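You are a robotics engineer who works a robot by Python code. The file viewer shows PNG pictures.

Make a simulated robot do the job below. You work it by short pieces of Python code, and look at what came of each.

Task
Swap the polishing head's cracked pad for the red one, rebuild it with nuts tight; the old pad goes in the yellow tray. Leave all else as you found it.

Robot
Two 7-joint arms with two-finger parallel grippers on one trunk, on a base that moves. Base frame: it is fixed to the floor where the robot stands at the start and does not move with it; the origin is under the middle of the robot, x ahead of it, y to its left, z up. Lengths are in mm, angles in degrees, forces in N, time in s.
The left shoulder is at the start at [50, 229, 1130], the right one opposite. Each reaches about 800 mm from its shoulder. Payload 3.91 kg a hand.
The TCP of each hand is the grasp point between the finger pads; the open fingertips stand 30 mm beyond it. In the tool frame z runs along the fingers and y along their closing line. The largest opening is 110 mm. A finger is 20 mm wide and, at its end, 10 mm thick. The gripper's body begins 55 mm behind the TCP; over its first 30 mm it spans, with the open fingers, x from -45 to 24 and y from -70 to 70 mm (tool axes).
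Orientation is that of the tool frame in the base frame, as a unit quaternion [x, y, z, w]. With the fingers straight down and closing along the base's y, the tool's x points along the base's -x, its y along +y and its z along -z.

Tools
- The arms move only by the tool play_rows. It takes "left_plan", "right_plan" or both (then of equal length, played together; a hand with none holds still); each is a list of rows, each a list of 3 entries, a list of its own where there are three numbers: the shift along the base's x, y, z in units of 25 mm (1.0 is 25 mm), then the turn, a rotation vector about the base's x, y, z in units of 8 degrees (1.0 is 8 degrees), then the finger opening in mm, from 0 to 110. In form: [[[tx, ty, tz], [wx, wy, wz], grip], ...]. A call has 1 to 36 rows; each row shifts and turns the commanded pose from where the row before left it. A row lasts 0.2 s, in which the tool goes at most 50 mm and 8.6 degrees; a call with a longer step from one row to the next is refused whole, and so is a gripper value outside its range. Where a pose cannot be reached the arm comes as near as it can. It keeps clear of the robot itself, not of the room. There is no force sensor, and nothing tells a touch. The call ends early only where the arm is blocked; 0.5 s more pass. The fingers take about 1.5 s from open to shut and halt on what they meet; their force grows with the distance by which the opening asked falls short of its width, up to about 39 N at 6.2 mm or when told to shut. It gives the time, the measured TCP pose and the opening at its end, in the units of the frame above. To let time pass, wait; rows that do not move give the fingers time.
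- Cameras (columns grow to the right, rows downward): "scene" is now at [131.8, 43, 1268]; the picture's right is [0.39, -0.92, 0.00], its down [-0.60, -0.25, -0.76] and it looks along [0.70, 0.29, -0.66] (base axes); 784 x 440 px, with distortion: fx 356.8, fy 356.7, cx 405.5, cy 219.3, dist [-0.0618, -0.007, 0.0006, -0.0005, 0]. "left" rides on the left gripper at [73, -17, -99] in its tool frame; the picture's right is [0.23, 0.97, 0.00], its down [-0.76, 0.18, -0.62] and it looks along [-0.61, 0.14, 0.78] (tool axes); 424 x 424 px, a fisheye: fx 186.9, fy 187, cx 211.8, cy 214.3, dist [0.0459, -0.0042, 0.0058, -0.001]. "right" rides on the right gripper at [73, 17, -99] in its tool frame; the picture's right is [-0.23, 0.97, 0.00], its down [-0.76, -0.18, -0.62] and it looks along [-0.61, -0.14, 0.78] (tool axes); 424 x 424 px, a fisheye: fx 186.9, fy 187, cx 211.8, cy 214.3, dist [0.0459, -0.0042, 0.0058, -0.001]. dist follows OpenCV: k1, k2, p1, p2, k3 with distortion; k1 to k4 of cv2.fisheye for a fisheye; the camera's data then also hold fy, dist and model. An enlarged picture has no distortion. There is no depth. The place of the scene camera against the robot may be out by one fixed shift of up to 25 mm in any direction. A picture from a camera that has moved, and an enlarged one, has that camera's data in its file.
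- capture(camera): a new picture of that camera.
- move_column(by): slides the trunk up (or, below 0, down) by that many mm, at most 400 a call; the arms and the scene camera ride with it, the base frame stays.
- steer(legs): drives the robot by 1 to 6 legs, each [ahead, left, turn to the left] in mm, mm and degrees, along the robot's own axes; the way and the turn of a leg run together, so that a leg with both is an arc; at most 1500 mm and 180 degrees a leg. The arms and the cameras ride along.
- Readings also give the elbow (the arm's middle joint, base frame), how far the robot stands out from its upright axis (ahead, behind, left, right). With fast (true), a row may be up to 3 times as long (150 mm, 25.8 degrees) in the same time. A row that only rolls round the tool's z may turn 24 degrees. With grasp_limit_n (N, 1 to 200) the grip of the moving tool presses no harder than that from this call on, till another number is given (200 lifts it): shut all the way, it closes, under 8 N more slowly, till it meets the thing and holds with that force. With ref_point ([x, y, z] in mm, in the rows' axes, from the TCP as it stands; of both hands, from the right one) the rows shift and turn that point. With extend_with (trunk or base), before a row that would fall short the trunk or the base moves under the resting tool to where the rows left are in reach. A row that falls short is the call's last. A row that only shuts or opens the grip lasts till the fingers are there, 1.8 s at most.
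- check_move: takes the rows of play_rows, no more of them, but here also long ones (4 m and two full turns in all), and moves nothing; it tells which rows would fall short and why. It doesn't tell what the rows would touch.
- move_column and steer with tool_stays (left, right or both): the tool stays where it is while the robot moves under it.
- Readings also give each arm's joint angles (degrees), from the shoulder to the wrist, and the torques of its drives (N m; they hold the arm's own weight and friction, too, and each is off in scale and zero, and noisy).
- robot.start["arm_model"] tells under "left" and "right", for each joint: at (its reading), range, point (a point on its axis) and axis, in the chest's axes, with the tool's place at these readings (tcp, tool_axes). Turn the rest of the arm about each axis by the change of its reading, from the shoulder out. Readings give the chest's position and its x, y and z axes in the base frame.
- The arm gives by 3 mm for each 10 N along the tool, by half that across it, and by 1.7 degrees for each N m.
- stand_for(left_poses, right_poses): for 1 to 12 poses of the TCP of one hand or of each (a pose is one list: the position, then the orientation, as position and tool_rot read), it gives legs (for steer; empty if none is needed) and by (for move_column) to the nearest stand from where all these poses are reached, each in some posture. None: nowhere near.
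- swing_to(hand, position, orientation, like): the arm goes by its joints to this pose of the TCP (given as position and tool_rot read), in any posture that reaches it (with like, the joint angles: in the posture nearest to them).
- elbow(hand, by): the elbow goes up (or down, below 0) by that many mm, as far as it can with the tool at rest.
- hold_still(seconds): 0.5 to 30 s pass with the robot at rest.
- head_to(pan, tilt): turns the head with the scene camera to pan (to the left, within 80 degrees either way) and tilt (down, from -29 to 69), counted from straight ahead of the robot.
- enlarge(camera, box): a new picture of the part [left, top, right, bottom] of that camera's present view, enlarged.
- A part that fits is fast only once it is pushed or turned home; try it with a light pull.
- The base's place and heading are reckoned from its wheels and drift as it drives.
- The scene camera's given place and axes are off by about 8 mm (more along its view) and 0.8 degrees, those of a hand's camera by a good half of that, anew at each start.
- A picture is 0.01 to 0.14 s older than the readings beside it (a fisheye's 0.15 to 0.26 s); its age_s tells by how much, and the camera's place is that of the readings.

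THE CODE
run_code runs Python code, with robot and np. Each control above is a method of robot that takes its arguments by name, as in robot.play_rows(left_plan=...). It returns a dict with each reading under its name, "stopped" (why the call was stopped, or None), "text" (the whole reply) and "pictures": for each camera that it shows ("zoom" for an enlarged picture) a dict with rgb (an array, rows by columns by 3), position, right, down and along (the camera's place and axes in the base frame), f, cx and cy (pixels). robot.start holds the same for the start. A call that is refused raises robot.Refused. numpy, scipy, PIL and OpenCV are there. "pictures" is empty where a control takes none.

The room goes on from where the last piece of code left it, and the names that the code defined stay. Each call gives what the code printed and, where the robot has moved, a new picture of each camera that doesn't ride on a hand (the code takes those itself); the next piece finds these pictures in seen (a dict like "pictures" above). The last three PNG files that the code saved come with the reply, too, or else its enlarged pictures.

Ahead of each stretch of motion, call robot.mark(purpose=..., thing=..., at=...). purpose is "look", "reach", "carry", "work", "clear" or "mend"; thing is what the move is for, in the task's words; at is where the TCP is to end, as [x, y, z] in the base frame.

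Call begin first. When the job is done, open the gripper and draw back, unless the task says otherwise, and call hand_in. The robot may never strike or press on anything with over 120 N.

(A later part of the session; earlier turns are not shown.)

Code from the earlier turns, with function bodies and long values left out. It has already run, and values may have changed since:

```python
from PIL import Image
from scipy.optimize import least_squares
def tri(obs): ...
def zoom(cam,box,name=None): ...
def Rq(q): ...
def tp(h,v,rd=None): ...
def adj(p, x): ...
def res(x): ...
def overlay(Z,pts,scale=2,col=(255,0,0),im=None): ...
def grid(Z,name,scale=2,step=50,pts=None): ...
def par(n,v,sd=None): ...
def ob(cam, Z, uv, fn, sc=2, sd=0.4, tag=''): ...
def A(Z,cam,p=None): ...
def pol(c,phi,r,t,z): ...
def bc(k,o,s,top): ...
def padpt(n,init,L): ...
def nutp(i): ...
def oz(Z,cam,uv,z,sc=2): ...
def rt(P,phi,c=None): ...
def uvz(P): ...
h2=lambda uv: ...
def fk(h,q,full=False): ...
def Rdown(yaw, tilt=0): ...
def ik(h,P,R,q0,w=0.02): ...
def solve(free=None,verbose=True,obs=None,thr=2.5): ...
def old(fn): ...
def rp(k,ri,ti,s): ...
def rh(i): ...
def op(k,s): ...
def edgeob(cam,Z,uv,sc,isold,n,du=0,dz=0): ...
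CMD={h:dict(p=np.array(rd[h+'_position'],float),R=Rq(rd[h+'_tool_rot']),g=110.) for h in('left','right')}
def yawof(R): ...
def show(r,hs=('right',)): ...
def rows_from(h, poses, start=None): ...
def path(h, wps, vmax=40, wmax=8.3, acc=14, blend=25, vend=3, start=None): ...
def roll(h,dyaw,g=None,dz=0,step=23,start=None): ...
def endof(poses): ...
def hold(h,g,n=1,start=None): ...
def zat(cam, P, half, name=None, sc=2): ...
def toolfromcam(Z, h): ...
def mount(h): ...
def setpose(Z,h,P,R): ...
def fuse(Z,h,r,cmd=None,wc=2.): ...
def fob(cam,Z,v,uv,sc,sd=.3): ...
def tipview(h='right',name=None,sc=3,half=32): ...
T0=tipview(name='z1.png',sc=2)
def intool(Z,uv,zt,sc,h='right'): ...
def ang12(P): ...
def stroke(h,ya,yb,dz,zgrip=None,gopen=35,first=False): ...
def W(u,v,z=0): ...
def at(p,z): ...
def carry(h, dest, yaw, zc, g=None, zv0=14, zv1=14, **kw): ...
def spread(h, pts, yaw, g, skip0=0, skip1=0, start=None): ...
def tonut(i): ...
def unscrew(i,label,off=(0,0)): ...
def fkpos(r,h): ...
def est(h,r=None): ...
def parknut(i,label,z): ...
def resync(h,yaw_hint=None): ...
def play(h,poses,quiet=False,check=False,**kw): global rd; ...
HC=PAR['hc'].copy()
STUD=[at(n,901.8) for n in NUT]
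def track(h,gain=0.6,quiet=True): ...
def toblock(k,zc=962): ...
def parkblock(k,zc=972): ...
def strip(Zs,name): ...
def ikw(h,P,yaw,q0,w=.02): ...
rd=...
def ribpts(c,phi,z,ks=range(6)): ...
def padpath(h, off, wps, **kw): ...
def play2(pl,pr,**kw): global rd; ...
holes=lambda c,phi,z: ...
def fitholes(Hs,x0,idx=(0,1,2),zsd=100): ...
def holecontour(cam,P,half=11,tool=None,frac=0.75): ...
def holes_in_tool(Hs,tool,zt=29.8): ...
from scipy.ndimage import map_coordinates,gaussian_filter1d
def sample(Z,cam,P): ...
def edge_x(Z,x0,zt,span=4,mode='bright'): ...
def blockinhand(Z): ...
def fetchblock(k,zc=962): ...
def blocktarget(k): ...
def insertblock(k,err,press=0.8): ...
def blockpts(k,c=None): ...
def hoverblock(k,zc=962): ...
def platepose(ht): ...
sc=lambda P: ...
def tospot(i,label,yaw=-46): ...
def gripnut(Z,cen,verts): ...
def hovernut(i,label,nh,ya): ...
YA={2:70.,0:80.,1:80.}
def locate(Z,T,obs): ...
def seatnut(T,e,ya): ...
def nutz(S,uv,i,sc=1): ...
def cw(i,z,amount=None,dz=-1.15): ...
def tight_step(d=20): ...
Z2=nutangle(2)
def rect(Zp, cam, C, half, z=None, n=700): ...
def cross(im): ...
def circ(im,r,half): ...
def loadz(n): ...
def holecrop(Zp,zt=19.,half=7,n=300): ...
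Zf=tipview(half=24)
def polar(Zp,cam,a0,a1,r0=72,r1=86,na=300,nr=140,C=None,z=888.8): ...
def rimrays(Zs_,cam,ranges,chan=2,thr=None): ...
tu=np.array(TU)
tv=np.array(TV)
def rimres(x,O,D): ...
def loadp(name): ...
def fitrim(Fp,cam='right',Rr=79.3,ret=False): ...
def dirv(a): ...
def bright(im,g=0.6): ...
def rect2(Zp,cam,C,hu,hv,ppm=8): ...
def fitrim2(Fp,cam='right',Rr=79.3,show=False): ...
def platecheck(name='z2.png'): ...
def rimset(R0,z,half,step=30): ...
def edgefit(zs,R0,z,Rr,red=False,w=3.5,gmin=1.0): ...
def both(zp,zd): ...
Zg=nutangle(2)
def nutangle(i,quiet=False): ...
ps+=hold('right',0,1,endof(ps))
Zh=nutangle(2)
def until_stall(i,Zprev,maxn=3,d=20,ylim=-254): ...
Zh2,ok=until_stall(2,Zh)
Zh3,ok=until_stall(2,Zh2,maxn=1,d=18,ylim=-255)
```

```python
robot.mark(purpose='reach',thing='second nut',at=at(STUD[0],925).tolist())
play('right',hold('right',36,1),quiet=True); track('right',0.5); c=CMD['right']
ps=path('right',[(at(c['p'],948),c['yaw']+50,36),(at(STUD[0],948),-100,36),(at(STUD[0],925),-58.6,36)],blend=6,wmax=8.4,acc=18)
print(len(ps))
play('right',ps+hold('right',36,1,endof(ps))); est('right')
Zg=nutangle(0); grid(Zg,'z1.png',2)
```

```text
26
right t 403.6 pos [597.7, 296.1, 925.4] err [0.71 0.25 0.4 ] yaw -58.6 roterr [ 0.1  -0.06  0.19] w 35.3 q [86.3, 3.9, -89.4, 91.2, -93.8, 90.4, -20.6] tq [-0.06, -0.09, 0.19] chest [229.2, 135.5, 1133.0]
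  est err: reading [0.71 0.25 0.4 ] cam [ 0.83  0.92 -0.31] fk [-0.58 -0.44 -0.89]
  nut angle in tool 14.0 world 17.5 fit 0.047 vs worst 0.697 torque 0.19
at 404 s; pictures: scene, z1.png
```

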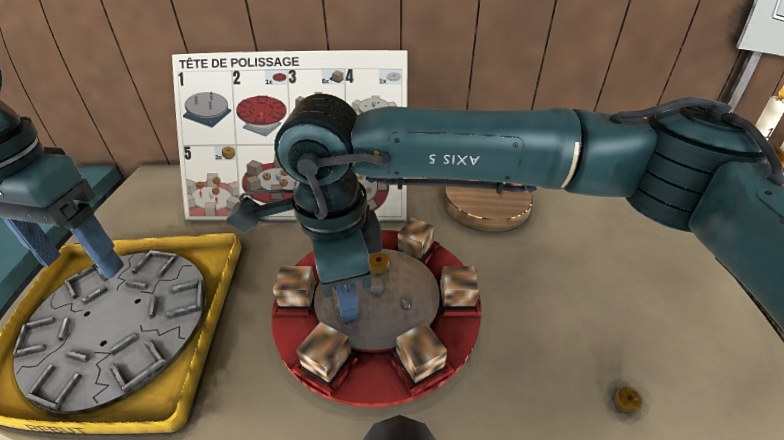

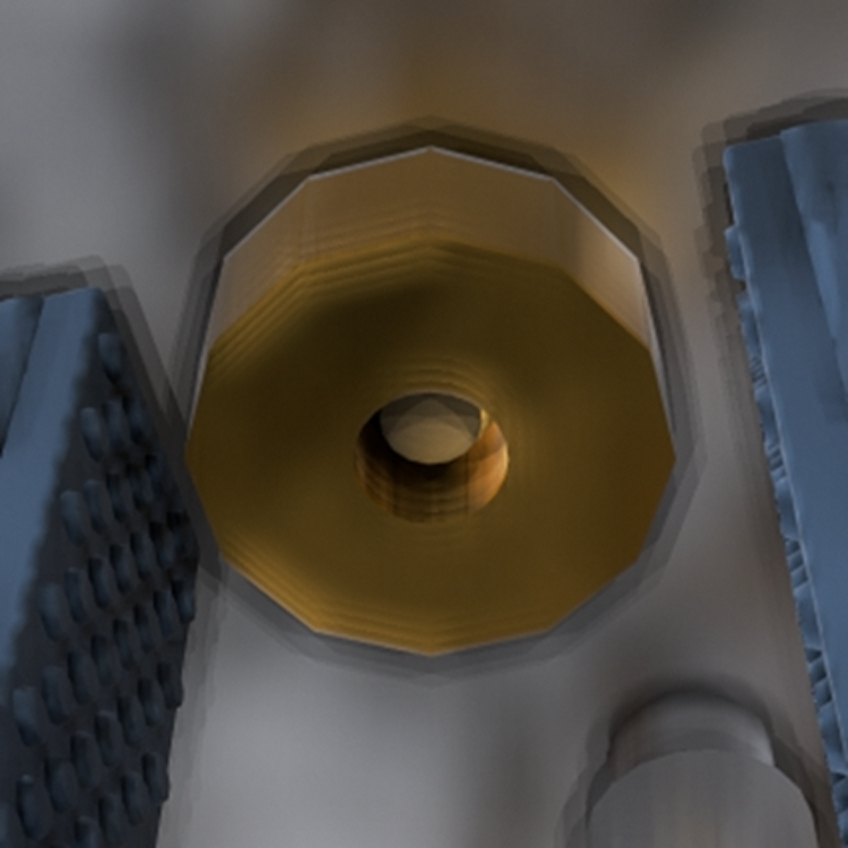

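```python
robot.mark(purpose='work',thing='second nut',at=at(STUD[0],923.3).tolist())
ps=hold('right',0,1); ps+=roll('right',-244+58.6,g=0,dz=-0.64,start=endof(ps)); ps+=hold('right',0,1,endof(ps))
play('right',ps); Zh=nutangle(0)
Image.fromarray(np.hstack([holecrop(z) for z in (T0,Zh3,Zg,Zh)])).save('z1.png')
```

```text
right t 406.5 pos [595.8, 295.2, 924.8] err [-1.19 -0.65  0.44] yaw -244.0 roterr [-0.35  0.09  0.09] w 25.8 q [81.0, 3.4, -84.1, 90.8, -98.8, 95.7, 164.1] tq [-0.96, -0.39, 0.26] chest [231.2, 136.3, 1134.9]
  nut angle in tool 16.0 world 10.0 fit 0.035 vs worst 0.680 torque 0.26
at 406 s; pictures: scene, z1.png
```

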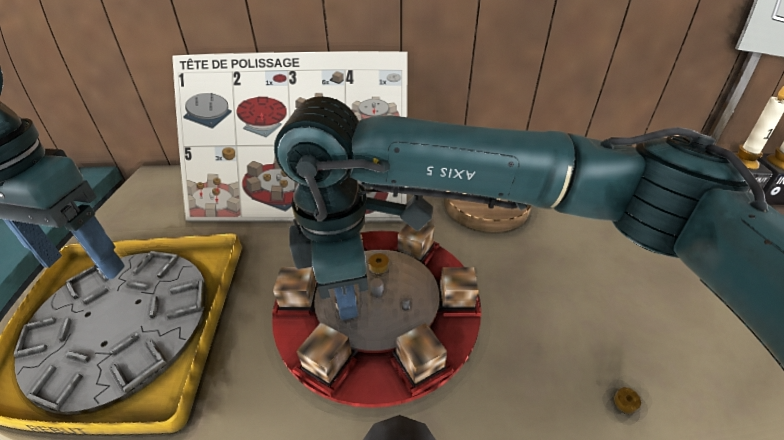

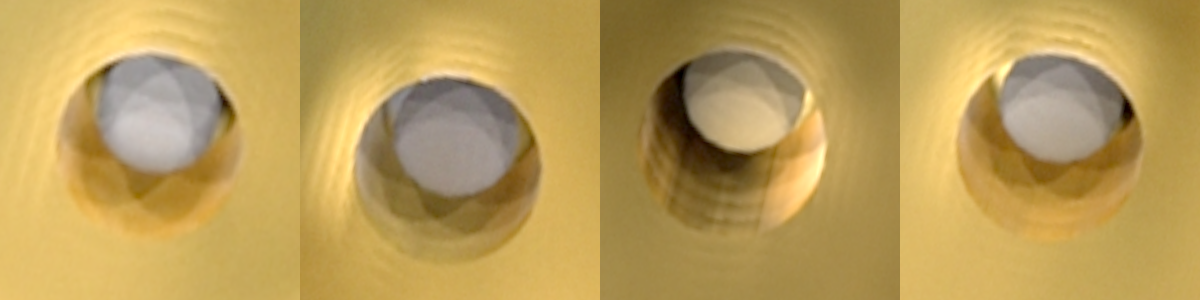

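```python
play('right',stroke('right',55.,-115.,-0.6,zgrip=923.6))
Zh=nutangle(0)
Image.fromarray(np.hstack([holecrop(z) for z in (T0,Zh3,Zf,Zh)])).save('z1.png')
```

```text
right t 412.6 pos [596.9, 295.2, 921.5] err [-0.09 -0.65 -1.5 ] yaw -115.0 roterr [-0.13 -0.22 -0.  ] w 26.7 q [83.6, 3.8, -87.9, 91.2, -96.5, 92.0, 35.8] tq [-0.52, -0.46, 0.21] chest [228.9, 135.2, 1139.9]
  nut angle in tool 15.0 world 19.9 fit 0.078 vs worst 0.697 torque 0.21
at 413 s; pictures: scene, z1.png
```

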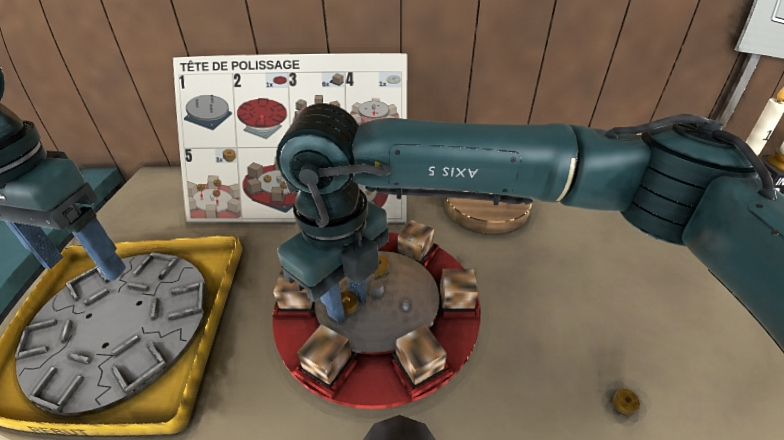

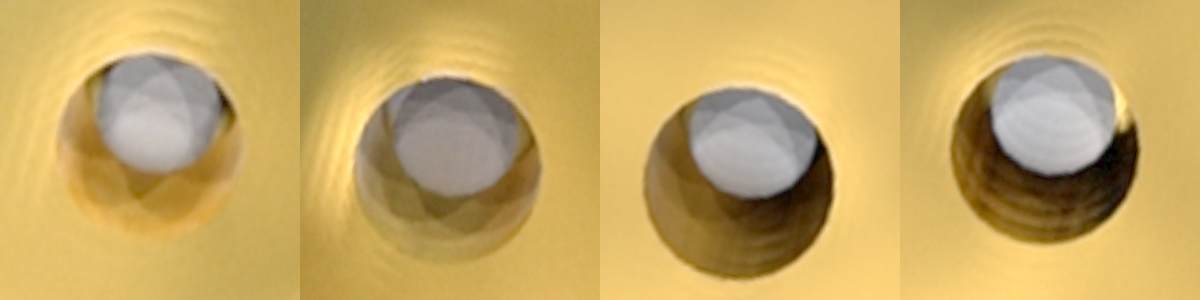

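```python
tight_step(45); Zh=nutangle(0)
Zh2,ok=until_stall(0,Zh,maxn=4,d=20,ylim=-246); print(ok)
Image.fromarray(np.hstack([holecrop(z) for z in (T0,Zh3,Zh,Zh2)])).save('z1.png'); grid(Zh2,'z2.png',2)
```

```text
right t 414.0 pos [596.6, 295.7, 921.4] err [-0.39 -0.15 -1.55] yaw -160.0 roterr [-0.38  0.17  0.28] w 26.7 q [82.4, 3.6, -86.6, 90.9, -97.4, 93.4, 80.2] tq [-1.23, -0.56, 0.26] chest [228.9, 135.2, 1139.8]
  nut angle in tool 15.0 world 5.3 fit 0.073 vs worst 0.738 torque 0.26
right t 414.7 pos [596.2, 296.5, 922.9] err [-0.79  0.65 -0.  ] yaw -180.0 roterr [-0.11  0.11  0.46] w 26.7 q [81.8, 3.6, -85.9, 91.0, -98.1, 93.9, 100.1] tq [-1.23, -0.1, 0.23] chest [229.0, 135.6, 1139.7]
  nut angle in tool 15.0 world 15.4 fit 0.098 vs worst 0.734 torque 0.23
   nut moved 20.0
right t 415.4 pos [596.3, 296.7, 922.8] err [-0.69  0.85 -0.05] yaw -200.0 roterr [-0.09  0.13  0.19] w 26.7 q [81.0, 3.5, -85.1, 90.9, -98.7, 94.6, 120.2] tq [-1.32, -0.17, 0.29] chest [229.0, 135.5, 1139.7]
  nut angle in tool 15.0 world 25.0 fit 0.054 vs worst 0.717 torque 0.29
   nut moved 20.4
right t 416.1 pos [596.4, 296.9, 922.8] err [-0.59  1.05 -0.  ] yaw -220.0 roterr [-0.07  0.15  0.38] w 26.7 q [80.3, 3.5, -84.3, 90.9, -99.5, 95.3, 139.7] tq [-0.86, -0.19, 0.38] chest [229.1, 135.6, 1139.8]
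  nut angle in tool 15.0 world 5.4 fit 0.033 vs worst 0.693 torque 0.38
   nut moved 19.6
right t 416.8 pos [597.1, 294.9, 922.8] err [ 0.11 -0.95  0.05] yaw -240.0 roterr [-0.08  0.31  0.77] w 26.6 q [79.5, 3.4, -83.4, 90.8, -100.2, 96.2, 159.2] tq [-0.77, -0.36, 0.45] chest [229.1, 135.3, 1139.7]
  nut angle in tool 14.0 world 16.6 fit 0.031 vs worst 0.702 torque 0.45
   nut moved 18.7
False
at 417 s; pictures: scene, z1.png, z2.png
```

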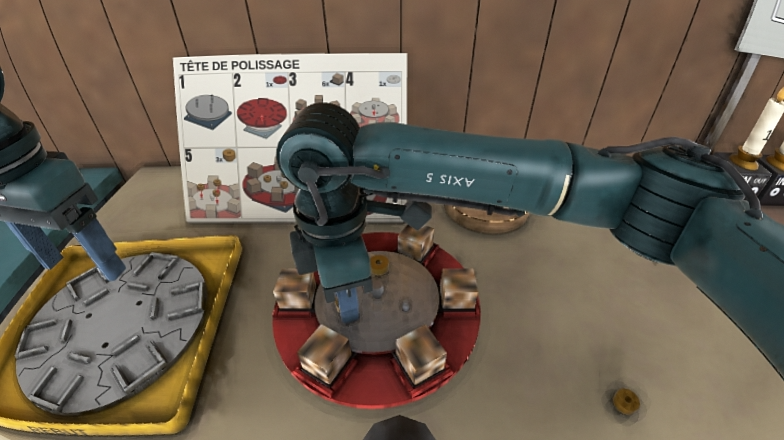

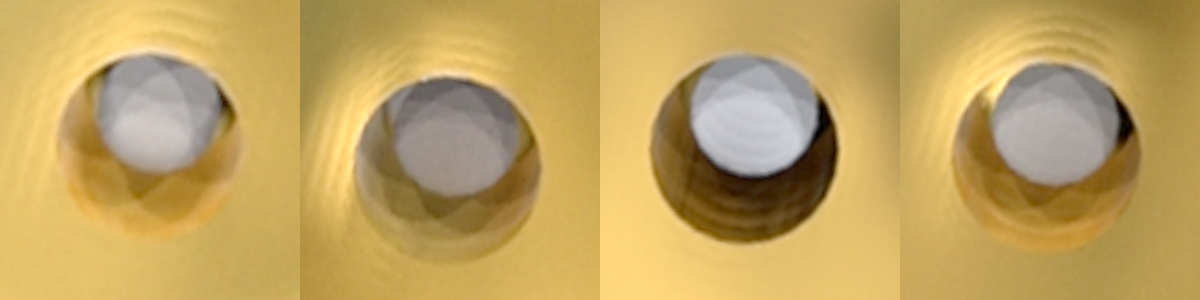

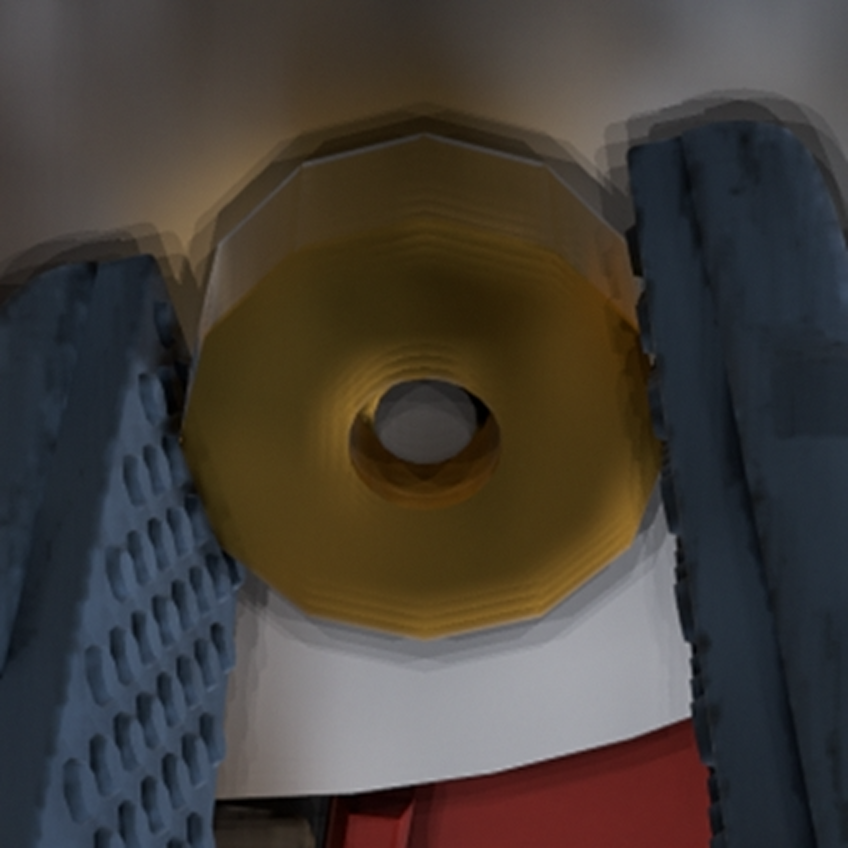

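```python
ps=hold('right',35); ps+=roll('right',-148.4-CMD['right']['yaw'],start=endof(ps),dz=0.3); ps+=hold('right',35,1,endof(ps)); ps+=hold('right',0,1,endof(ps))
ps+=roll('right',-24,g=0,step=12,dz=-0.07,start=endof(ps)); ps+=hold('right',0,1,endof(ps))
play('right',ps); Zh=nutangle(0); print('moved',(Zh2['w']-Zh['w'])%30)
Zh4,ok=until_stall(0,Zh,maxn=3,d=20,ylim=-246); print(ok)
Image.fromarray(np.hstack([holecrop(z) for z in (T0,Zh3,Zh,Zh4)])).save('z1.png'); grid(Zh4,'z2.png',2)
```

```text
right t 419.7 pos [596.1, 295.9, 922.6] err [-0.89  0.05 -0.38] yaw -172.4 roterr [-0.11 -0.12  1.12] w 25.2 q [82.4, 3.8, -86.5, 91.0, -97.7, 93.1, 91.7] tq [-0.13, -0.18, 0.64] chest [229.3, 135.5, 1139.8]
  nut angle in tool 24.0 world 14.7 fit 0.070 vs worst 0.707 torque 0.64
moved 1.9772353476353146
right t 420.4 pos [595.9, 295.7, 922.6] err [-1.09 -0.15 -0.33] yaw -192.4 roterr [-0.25 -0.2   1.73] w 25.1 q [81.8, 3.6, -85.9, 90.9, -98.2, 93.9, 111.1] tq [-0.21, -0.36, 0.95] chest [229.3, 135.4, 1139.8]
  nut angle in tool 21.0 world 28.3 fit 0.070 vs worst 0.712 torque 0.95
   nut moved 16.4
right t 421.1 pos [596.0, 295.5, 922.6] err [-0.99 -0.35 -0.28] yaw -212.4 roterr [-0.08  0.14  0.93] w 26.7 q [81.0, 3.6, -85.1, 90.9, -98.8, 94.6, 131.7] tq [-0.63, -0.63, 0.55] chest [229.2, 135.3, 1139.7]
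  nut angle in tool 9.0 world 19.5 fit 0.039 vs worst 0.700 torque 0.55
   nut moved 8.8
right t 421.9 pos [597.4, 296.0, 922.9] err [0.41 0.15 0.07] yaw -232.4 roterr [-0.46 -0.16 -0.32] w 25.7 q [80.3, 3.4, -84.3, 90.8, -99.6, 95.5, 152.8] tq [-0.81, -0.4, 0.23] chest [229.0, 135.4, 1139.8]
  nut angle in tool 14.0 world 23.3 fit 0.037 vs worst 0.677 torque 0.23
   nut moved -3.8
True
at 422 s; pictures: scene, z1.png, z2.png
```

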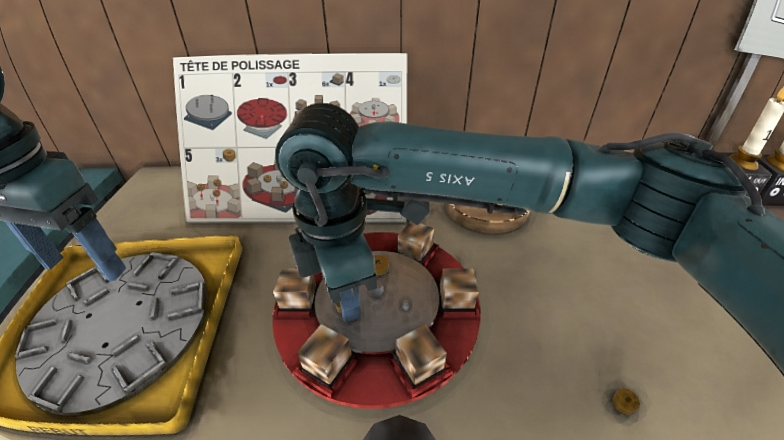

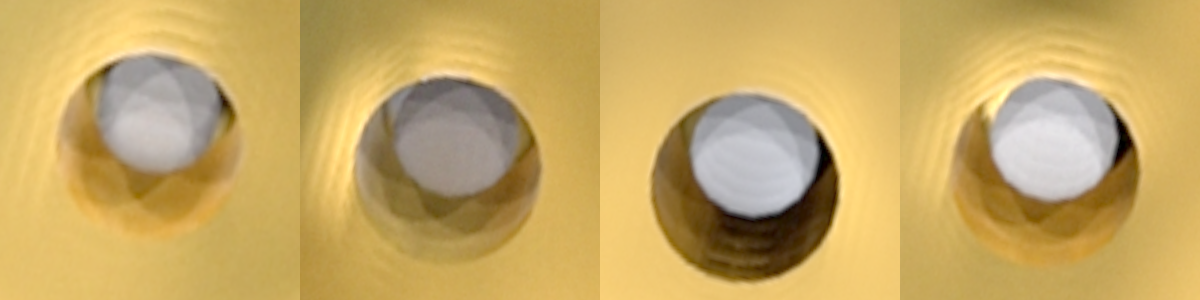

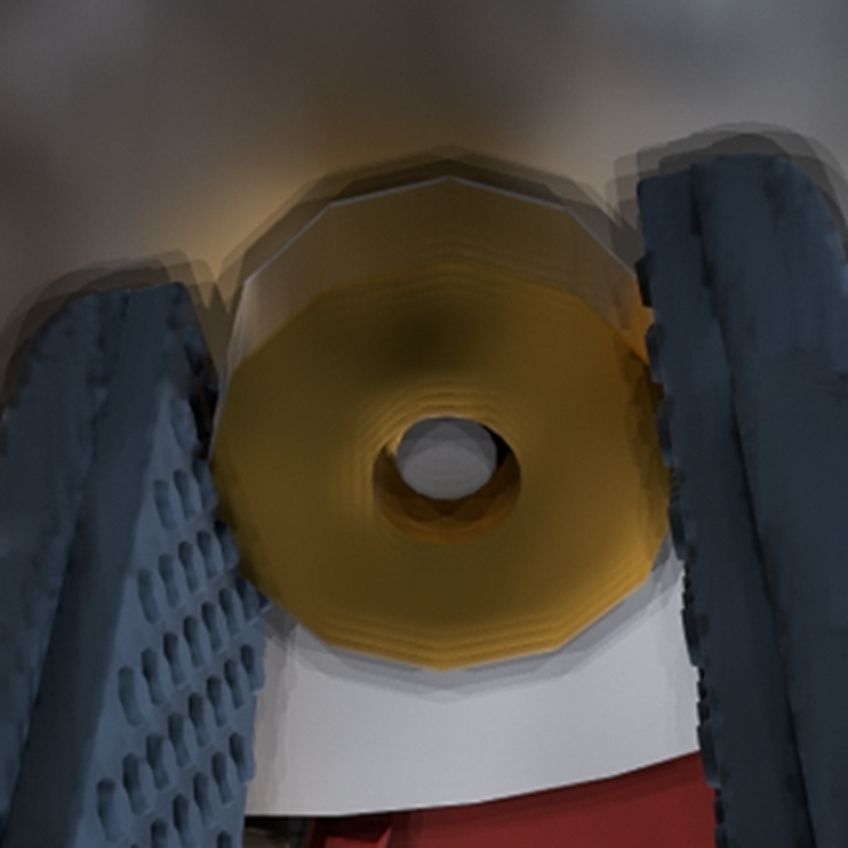

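```python
Zh5,ok=until_stall(0,Zh4,maxn=1,d=10,ylim=-246); print(ok); grid(Zh5,'z2.png',2)
```

```text
right t 422.4 pos [595.8, 295.8, 921.9] err [-1.19 -0.05 -0.88] yaw -242.4 roterr [-0.04  0.16  1.47] w 25.3 q [79.8, 3.4, -83.8, 90.9, -99.9, 95.7, 161.0] tq [-0.79, -0.33, 0.84] chest [229.1, 135.6, 1139.7]
  nut angle in tool 8.0 world 21.0 fit 0.024 vs worst 0.686 torque 0.84
   nut moved 2.3
True
at 422 s; pictures: scene, z2.png
```

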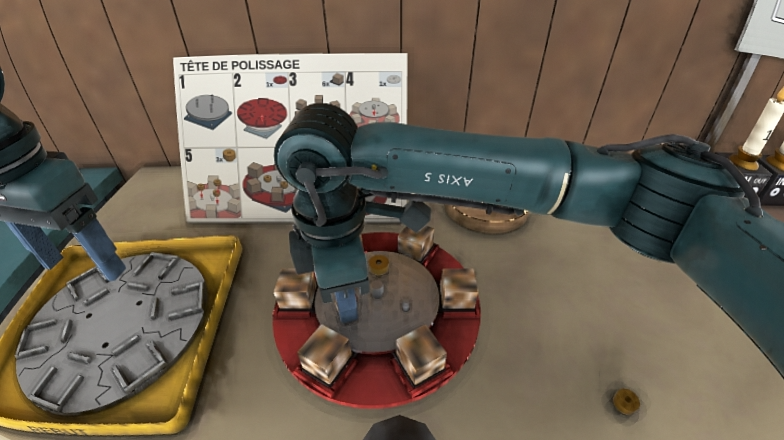

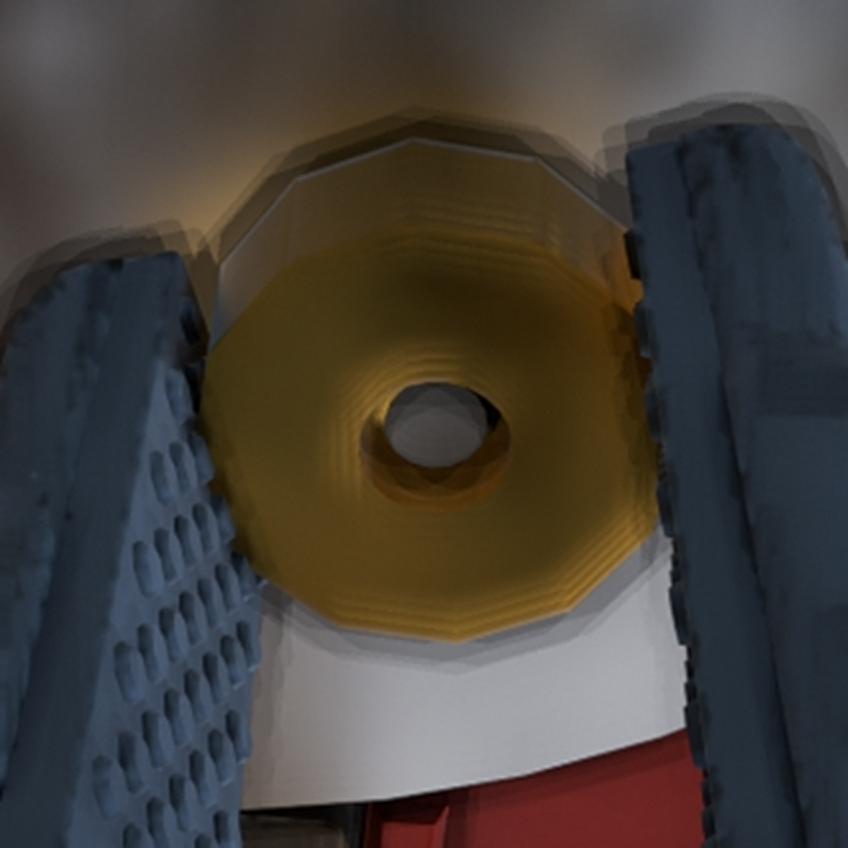

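```python
robot.mark(purpose='clear',thing='second nut',at=at(CMD['right']['p'],964).tolist())
play('right',hold('right',36,1),quiet=True); track('right',0.5)
NZ=tospot(1,'third nut',yaw=-46)
Sv=zat('scene',at(HC,895),62,'z2.png',2)
```

```text
right t 429.0 pos [583.7, -56.4, 873.3] err [ 0.92 -0.73 -0.7 ] yaw -46.0 roterr [ 0.11 -0.04  0.35] w 36.1 q [66.6, 75.5, -82.7, 136.7, -105.3, 83.5, -58.9] tq [-0.11, -0.1, 0.3] chest [229.3, 135.6, 1139.8]
  est err: reading [ 0.92 -0.73 -0.7 ] cam [1.43 0.03 0.52] fk [ 0.73 -1.36  1.68]
at 429 s; pictures: scene, z1.png, z2.png
```

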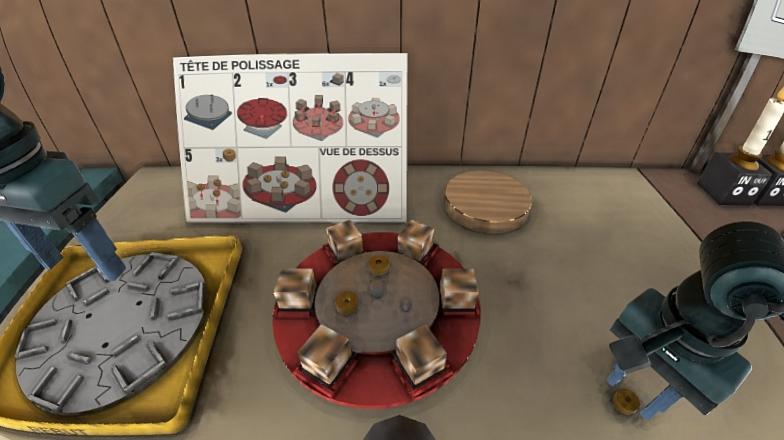

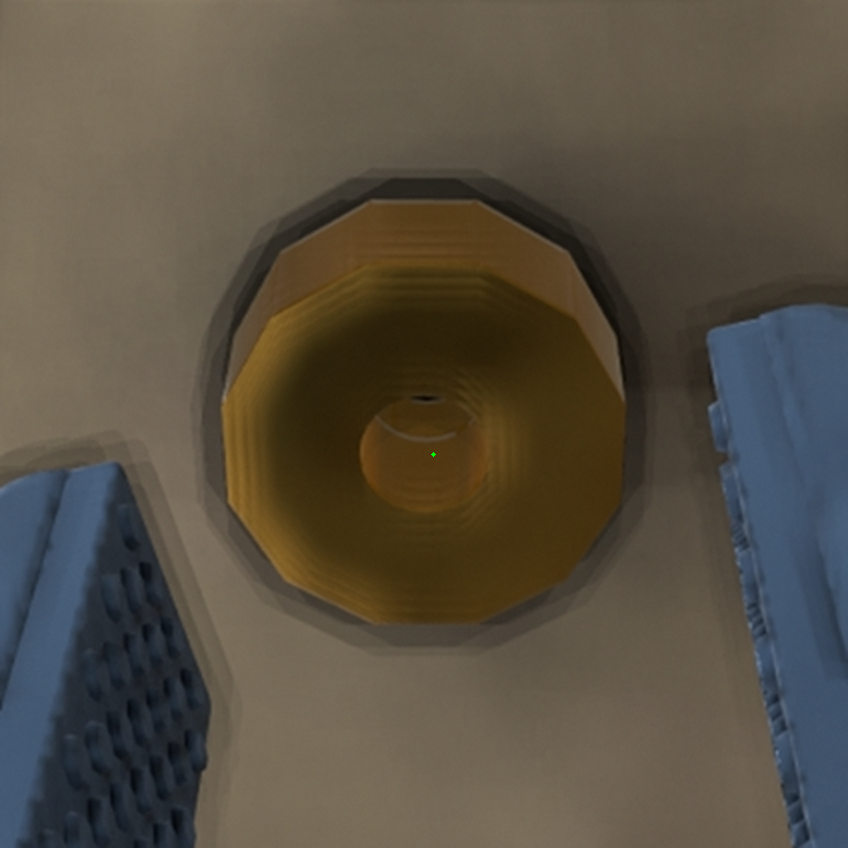

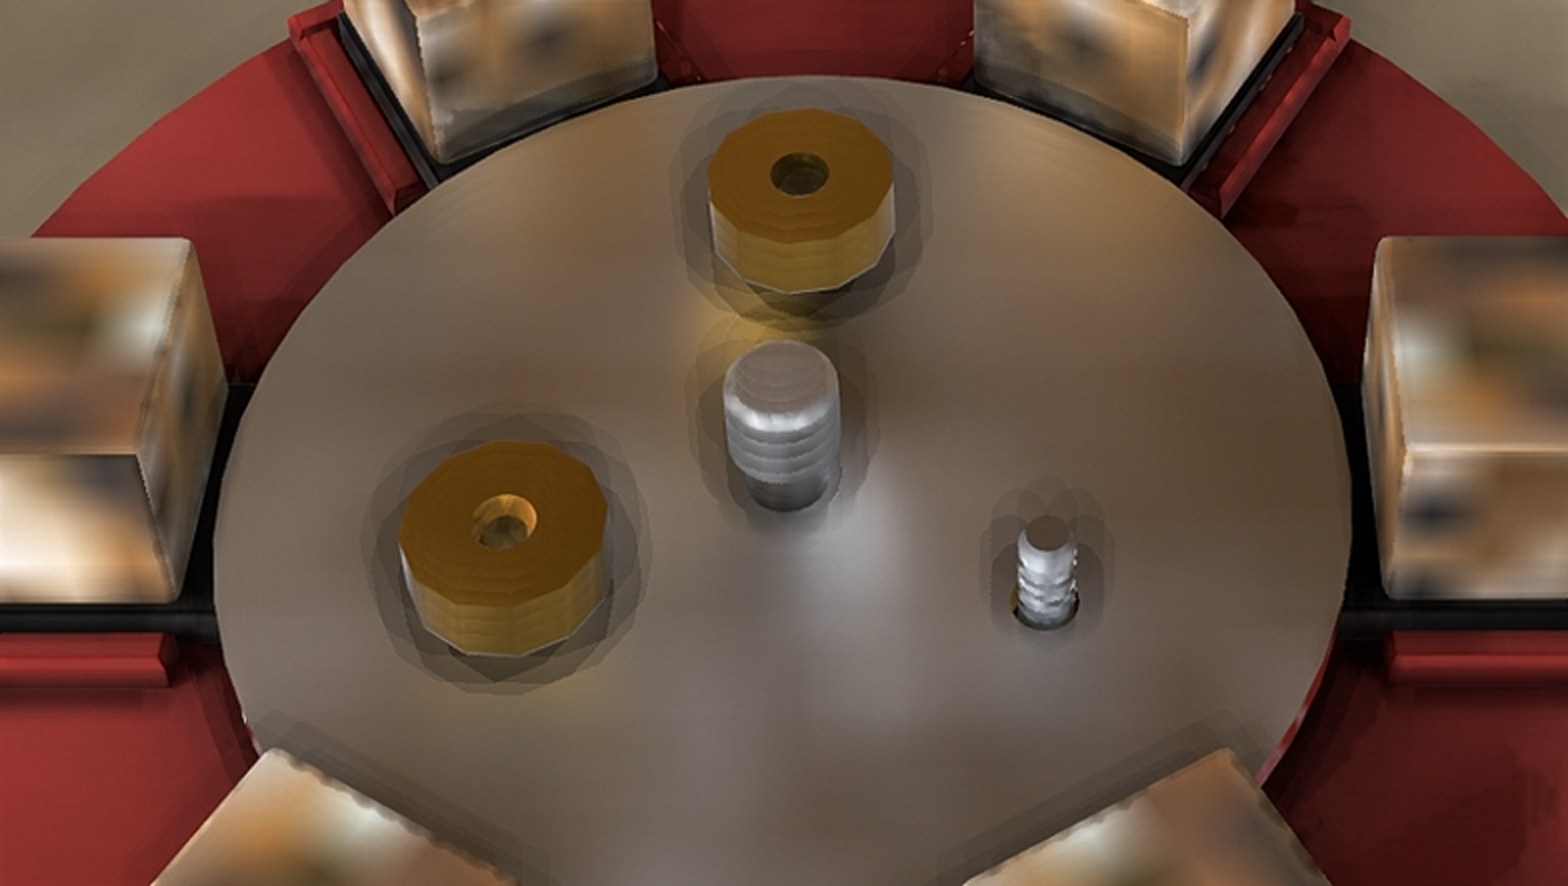

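```python
print('nut tops',nutz(Sv,(504.5,521),0,2),nutz(Sv,(800,174),2,2),'stud1 tip',oz(Sv,'scene',[(1048,533)],901.8,2)[0]-STUD[1])
NG=gripnut(NZ,(424,454),[(223,405),(228,502),(283,580),(373,623),(477,623),(566,579),(622,500),(626,403),(578,318),(270,318)])
print(rd['right_gripper_width'])
```

```text
nut tops 904.2143962247255 904.0721266111232 stud1 tip [-0.15  0.    0.  ]
nut [582.23 -56.   835.5 ] radii [13.95 14.09 14.18 14.06 14.05 14.07 14.15 14.14 14.19 14.04] yaw -59.0908815395338
right t 430.7 pos [583.1, -56.1, 855.6] err [ 0.87 -0.1   0.7 ] yaw -59.1 roterr [ 0.26 -0.01  0.43] w 25.7 q [65.4, 75.0, -83.7, 136.5, -107.2, 82.4, -45.4] tq [-0.16, -0.1, 0.2] chest [230.8, 137.0, 1130.1]
25.7
at 431 s; pictures: scene, z1.png
```

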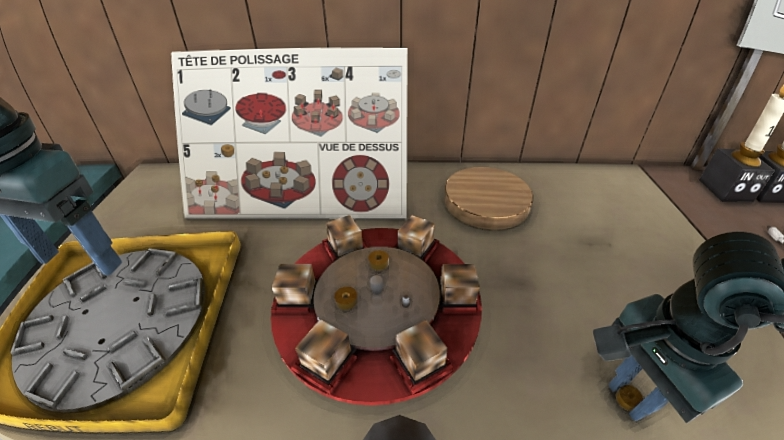

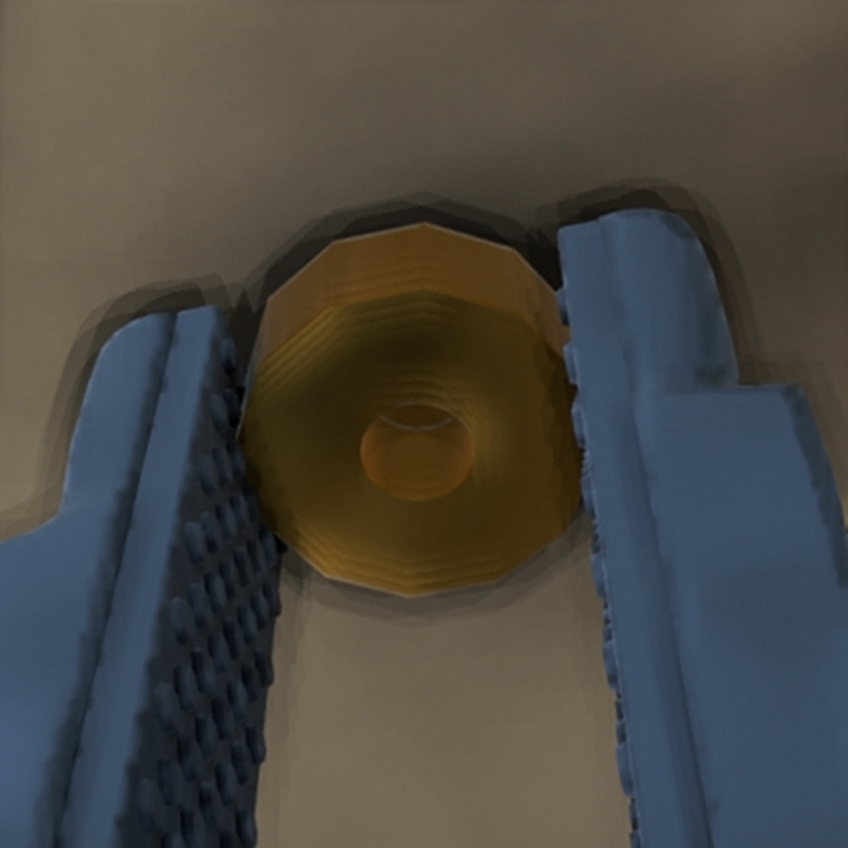

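```python
nh=intool(NG,[(417,451)],19.4,2)[0]; print('nut in hand',nh, NG['tool'][0])
track('right',0.4)
Z,S,T=hovernut(1,'third nut',nh,YA[1])
S=zat('scene',at(STUD[1],905),28); Image.fromarray(overlay(A(S,'scene'),[STUD[1],at(STUD[1],888.8),at(STUD[1],922.9)],2,(0,255,0))).save('z2.png')
```

```text
nut in hand [-1.24 -0.1  19.4 ] [582.03 -55.66 855.17]
right t 435.4 pos [613.9, 223.8, 942.2] err [-0.31 -0.49 -0.1 ] yaw 80.0 roterr [-0.18 -0.15  0.02] w 25.7 q [84.6, 17.0, -84.0, 103.2, -94.3, 95.6, -160.7] tq [-0.17, -0.11, 0.23] chest [230.0, 135.2, 1131.4]
  est err: reading [-0.31 -0.49 -0.1 ] cam [-0.6  -0.26 -1.63] fk [-0.22 -0.55 -0.13]
readings - hover [-0.45 -0.38 -0.86]
at 435 s; pictures: scene, z1.png, z2.png
```

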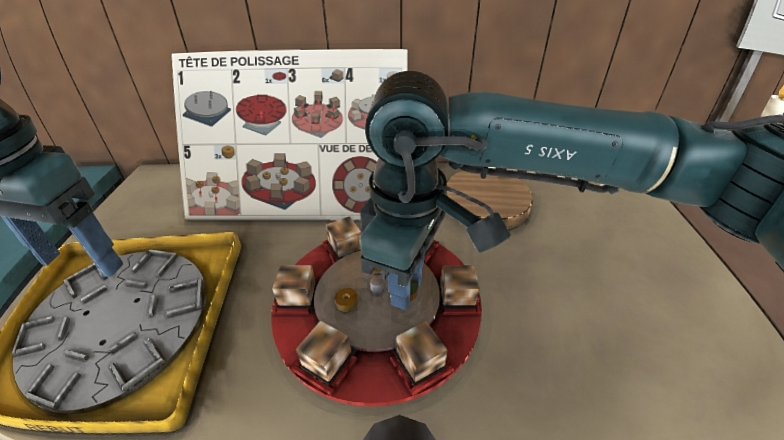

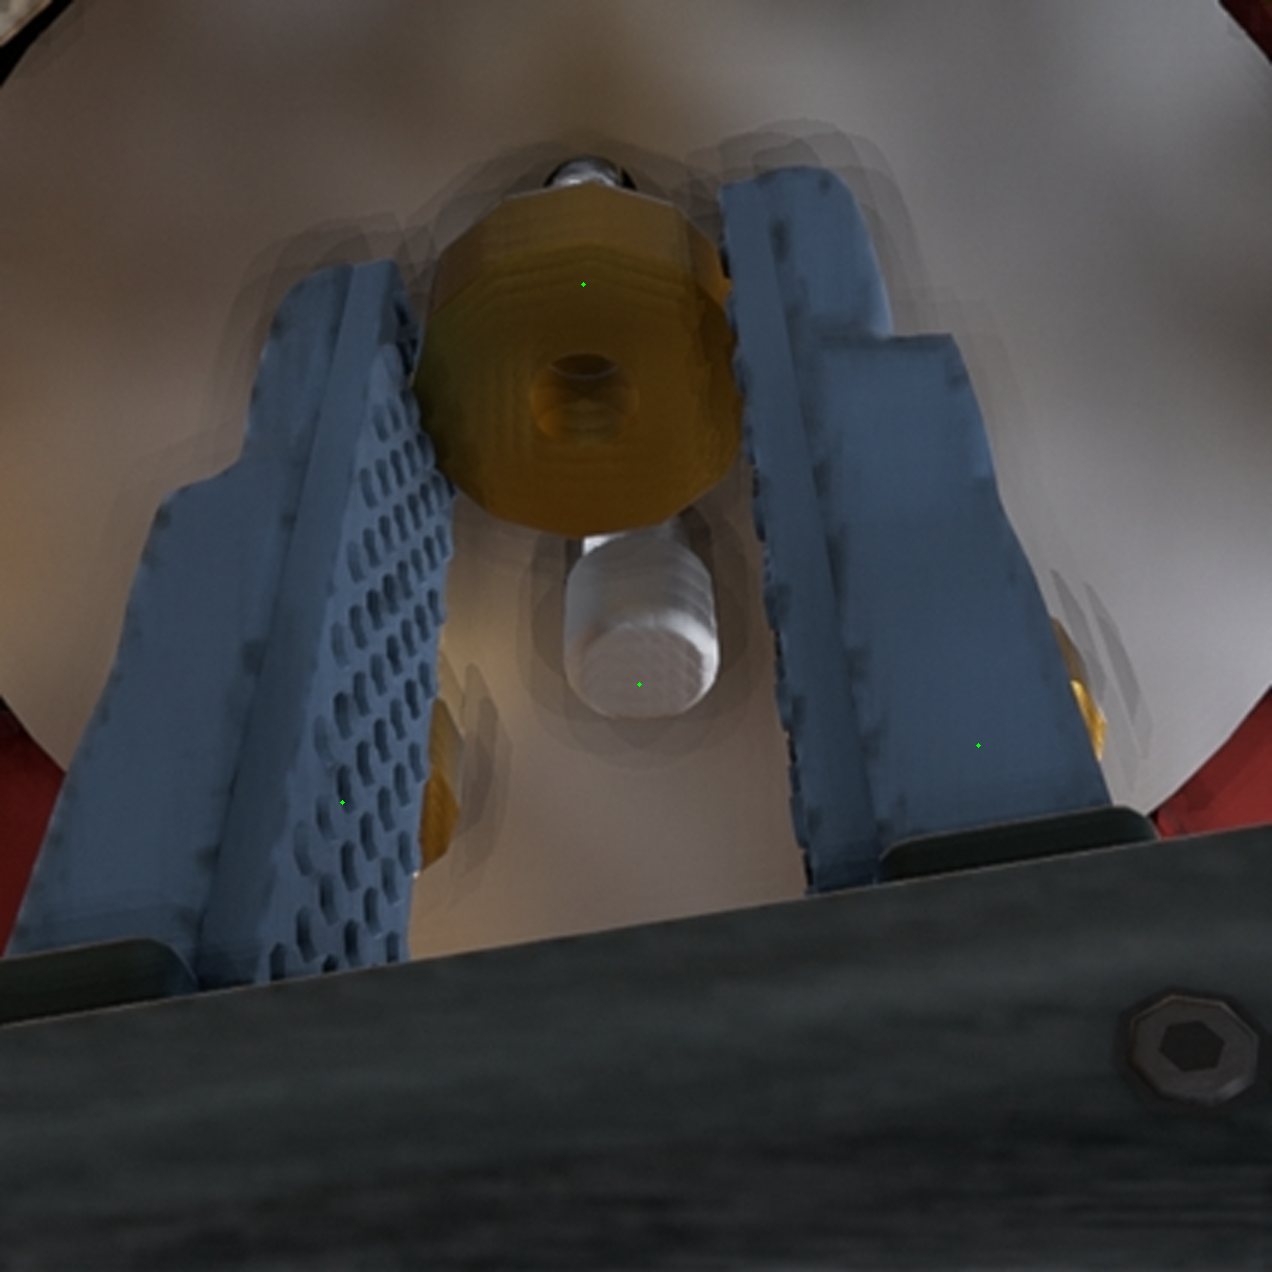

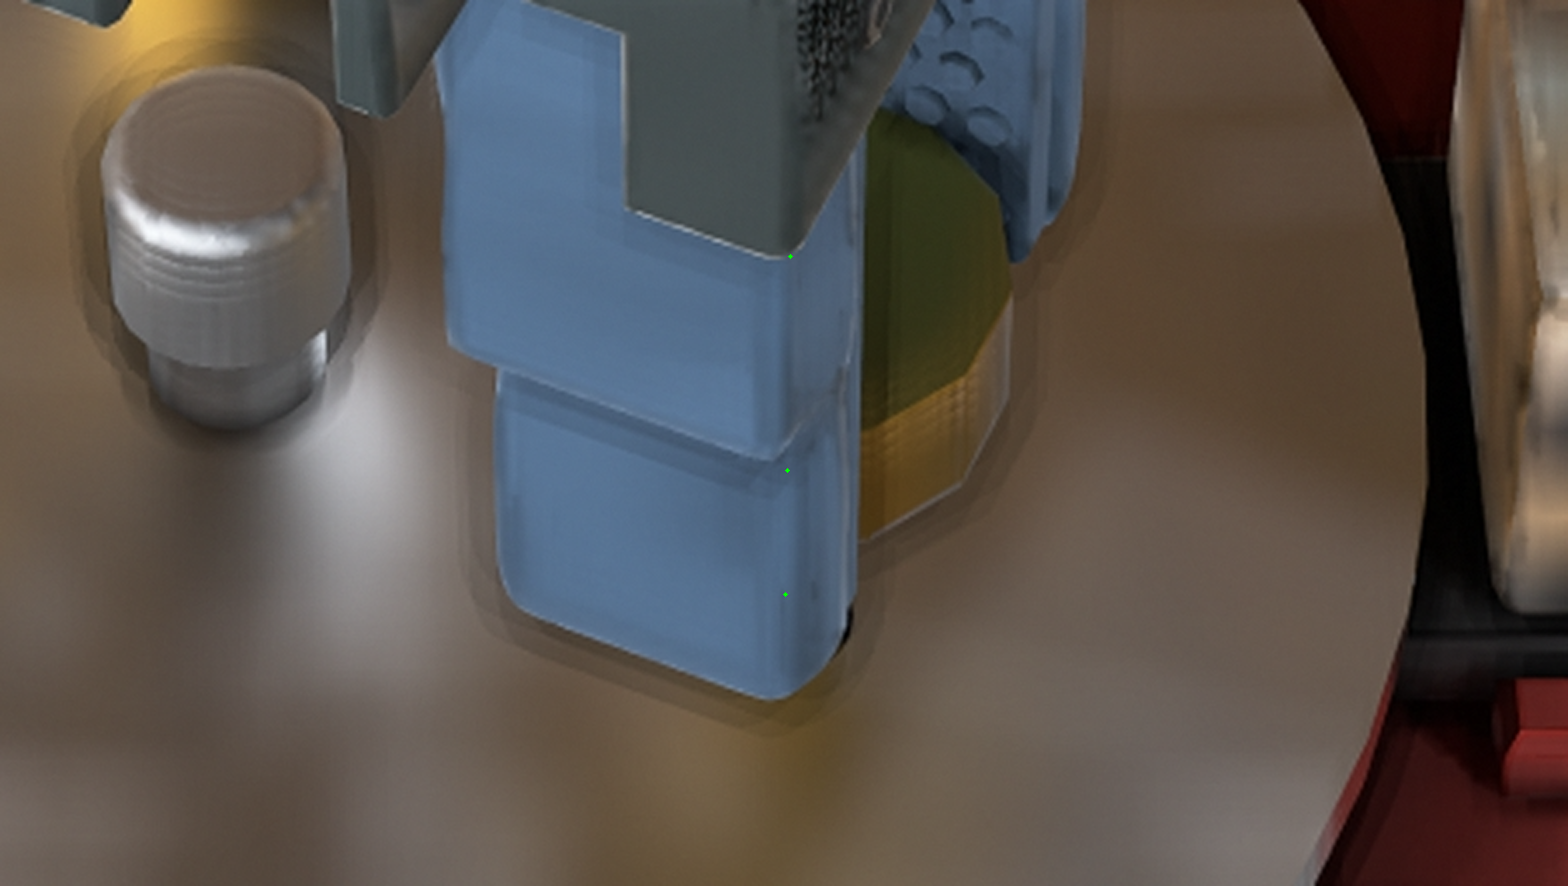

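```python
for z in (921.8,922.8):
    V=oz(S,'scene',[(997,199),(1012,291),(967,375)],z,2)
    s=least_squares(lambda x:(V[:,:2]-(x[:2]+14*np.c_[np.cos(x[2]-np.radians([0,30,60])),np.sin(x[2]-np.radians([0,30,60]))])).ravel(),[*STUD[1][:2],np.radians(-55)])
    d=np.r_[s.x[:2]-STUD[1][:2],0]; print(z,'nut-stud TU,TV',d@tu,d@tv,'ang',np.degrees(s.x[2]),np.abs(s.fun).max())
Zq=zat('right',at(STUD[1],905),26); fuse(Zq,'right',rd,None)
P,R=Zq['tool']; nw=P+R@intool(Z,[(584,399)],19.4,3)[0]; print('nut world by hand cam',nw,(nw-STUD[1])@tu,(nw-STUD[1])@tv)
pts=[at(STUD[1],887.7)+4*dirv(a) for a in range(0,360,15)]+[at(STUD[1],887.7)-0.65*tu+0.3*tv+4.65*dirv(a) for a in range(0,360,30)]
Image.fromarray(overlay(A(Zq,'right'),pts,3,(0,255,0))).save('z1.png')
print('knob',oz(Z,'right',[(642,671)],908.6,3)[0]-HC[:3] if len(HC)==3 else oz(Z,'right',[(642,671)],908.6,3)[0][:2]-HC, 'scene knob',oz(S,'scene',[(225,143)],908.6,2)[0][:2]-np.array(HC)[:2])
Zw=zat('right',at(HC,889),80); print(fitrim2(Zw)[:4])
```

```text
921.8 nut-stud TU,TV 0.532978519842943 0.20822425919625473 ang -55.455685653294836 0.1457997126981354
922.8 nut-stud TU,TV -0.270449994320445 0.26179629404232213 ang -55.45568637096029 0.166652988583337
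nut world by hand cam [614.1  225.07 922.03] -0.5086466034768413 -0.3152777050747908
knob [-0.87 -0.57] scene knob [-0.09  0.17]
(array([-1.32, -0.78, -1.77,  0.12, -0.15]), 69, 0.05676917183491832, array([0.07, 0.06, 0.13, 0.35, 0.37]))
at 435 s; pictures: z1.png
```

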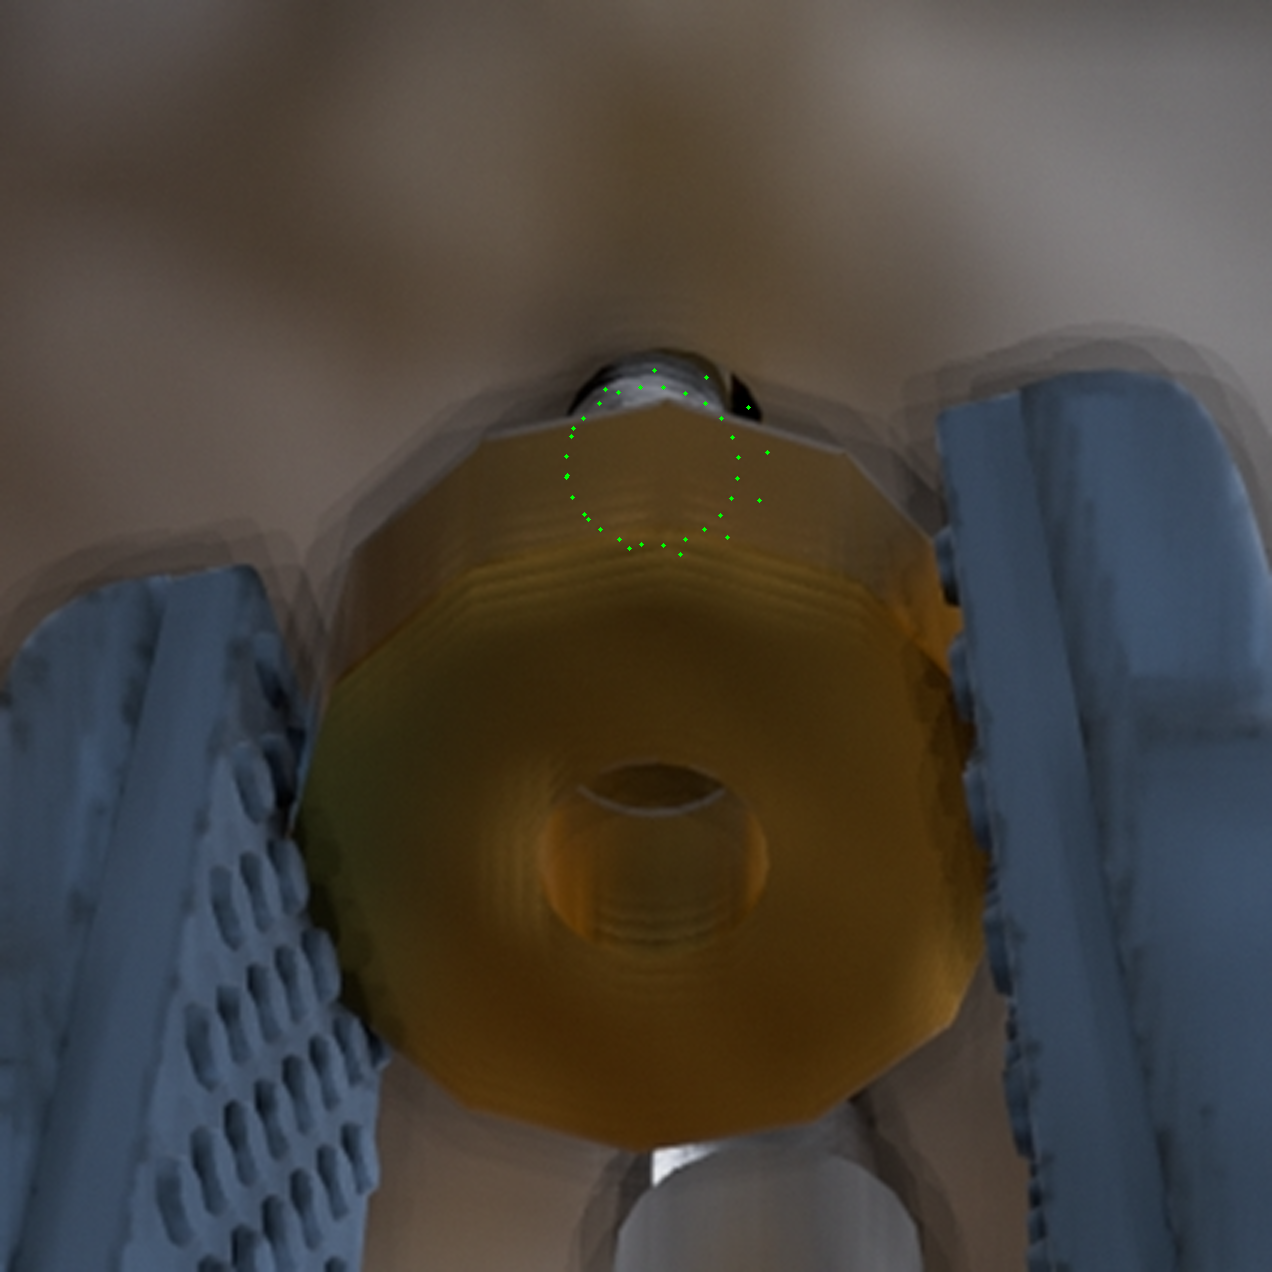

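```python
T3=T-0.2*tv+0.1*tu
ps=[(at(T3,z),80,0) for z in (941,939.5,938,936.5,934.8,933,931)]
play('right',ps)
if rd['right_position'][2]<934.5:
    ps=[(at(T3,z),80,0) for z in (928.5,927.0)]
    play('right',ps+[ps[-1]]); est('right')
Zs=tipview(half=24); grid(Zs,'z1.png',2)
S=zat('scene',at(STUD[1],900),28); Image.fromarray(overlay(A(S,'scene'),[STUD[1],at(STUD[1],888.8),at(STUD[1],908.5)],2,(0,255,0))).save('z2.png')
```

```text
right t 437.3 pos [614.1, 224.1, 931.6] err [-0.25 -0.02  0.6 ] yaw 80.0 roterr [-0.18 -0.15  0.02] w 25.7 q [83.6, 17.1, -84.9, 103.1, -95.5, 94.6, -160.9] tq [-0.16, -0.13, 0.22] chest [230.0, 135.2, 1131.4]
right t 438.0 pos [613.6, 224.4, 926.8] err [-0.75  0.28 -0.2 ] yaw 80.0 roterr [-0.18 -0.15  0.02] w 25.5 q [83.2, 17.1, -85.3, 103.0, -95.8, 94.2, -161.0] tq [-0.28, -0.06, 0.26] chest [230.0, 135.2, 1131.4]
  est err: reading [-0.75  0.28 -0.2 ] cam [0.37 0.09 0.1 ] fk [-0.33 -0.41 -0.5 ]
at 438 s; pictures: scene, z1.png, z2.png
```

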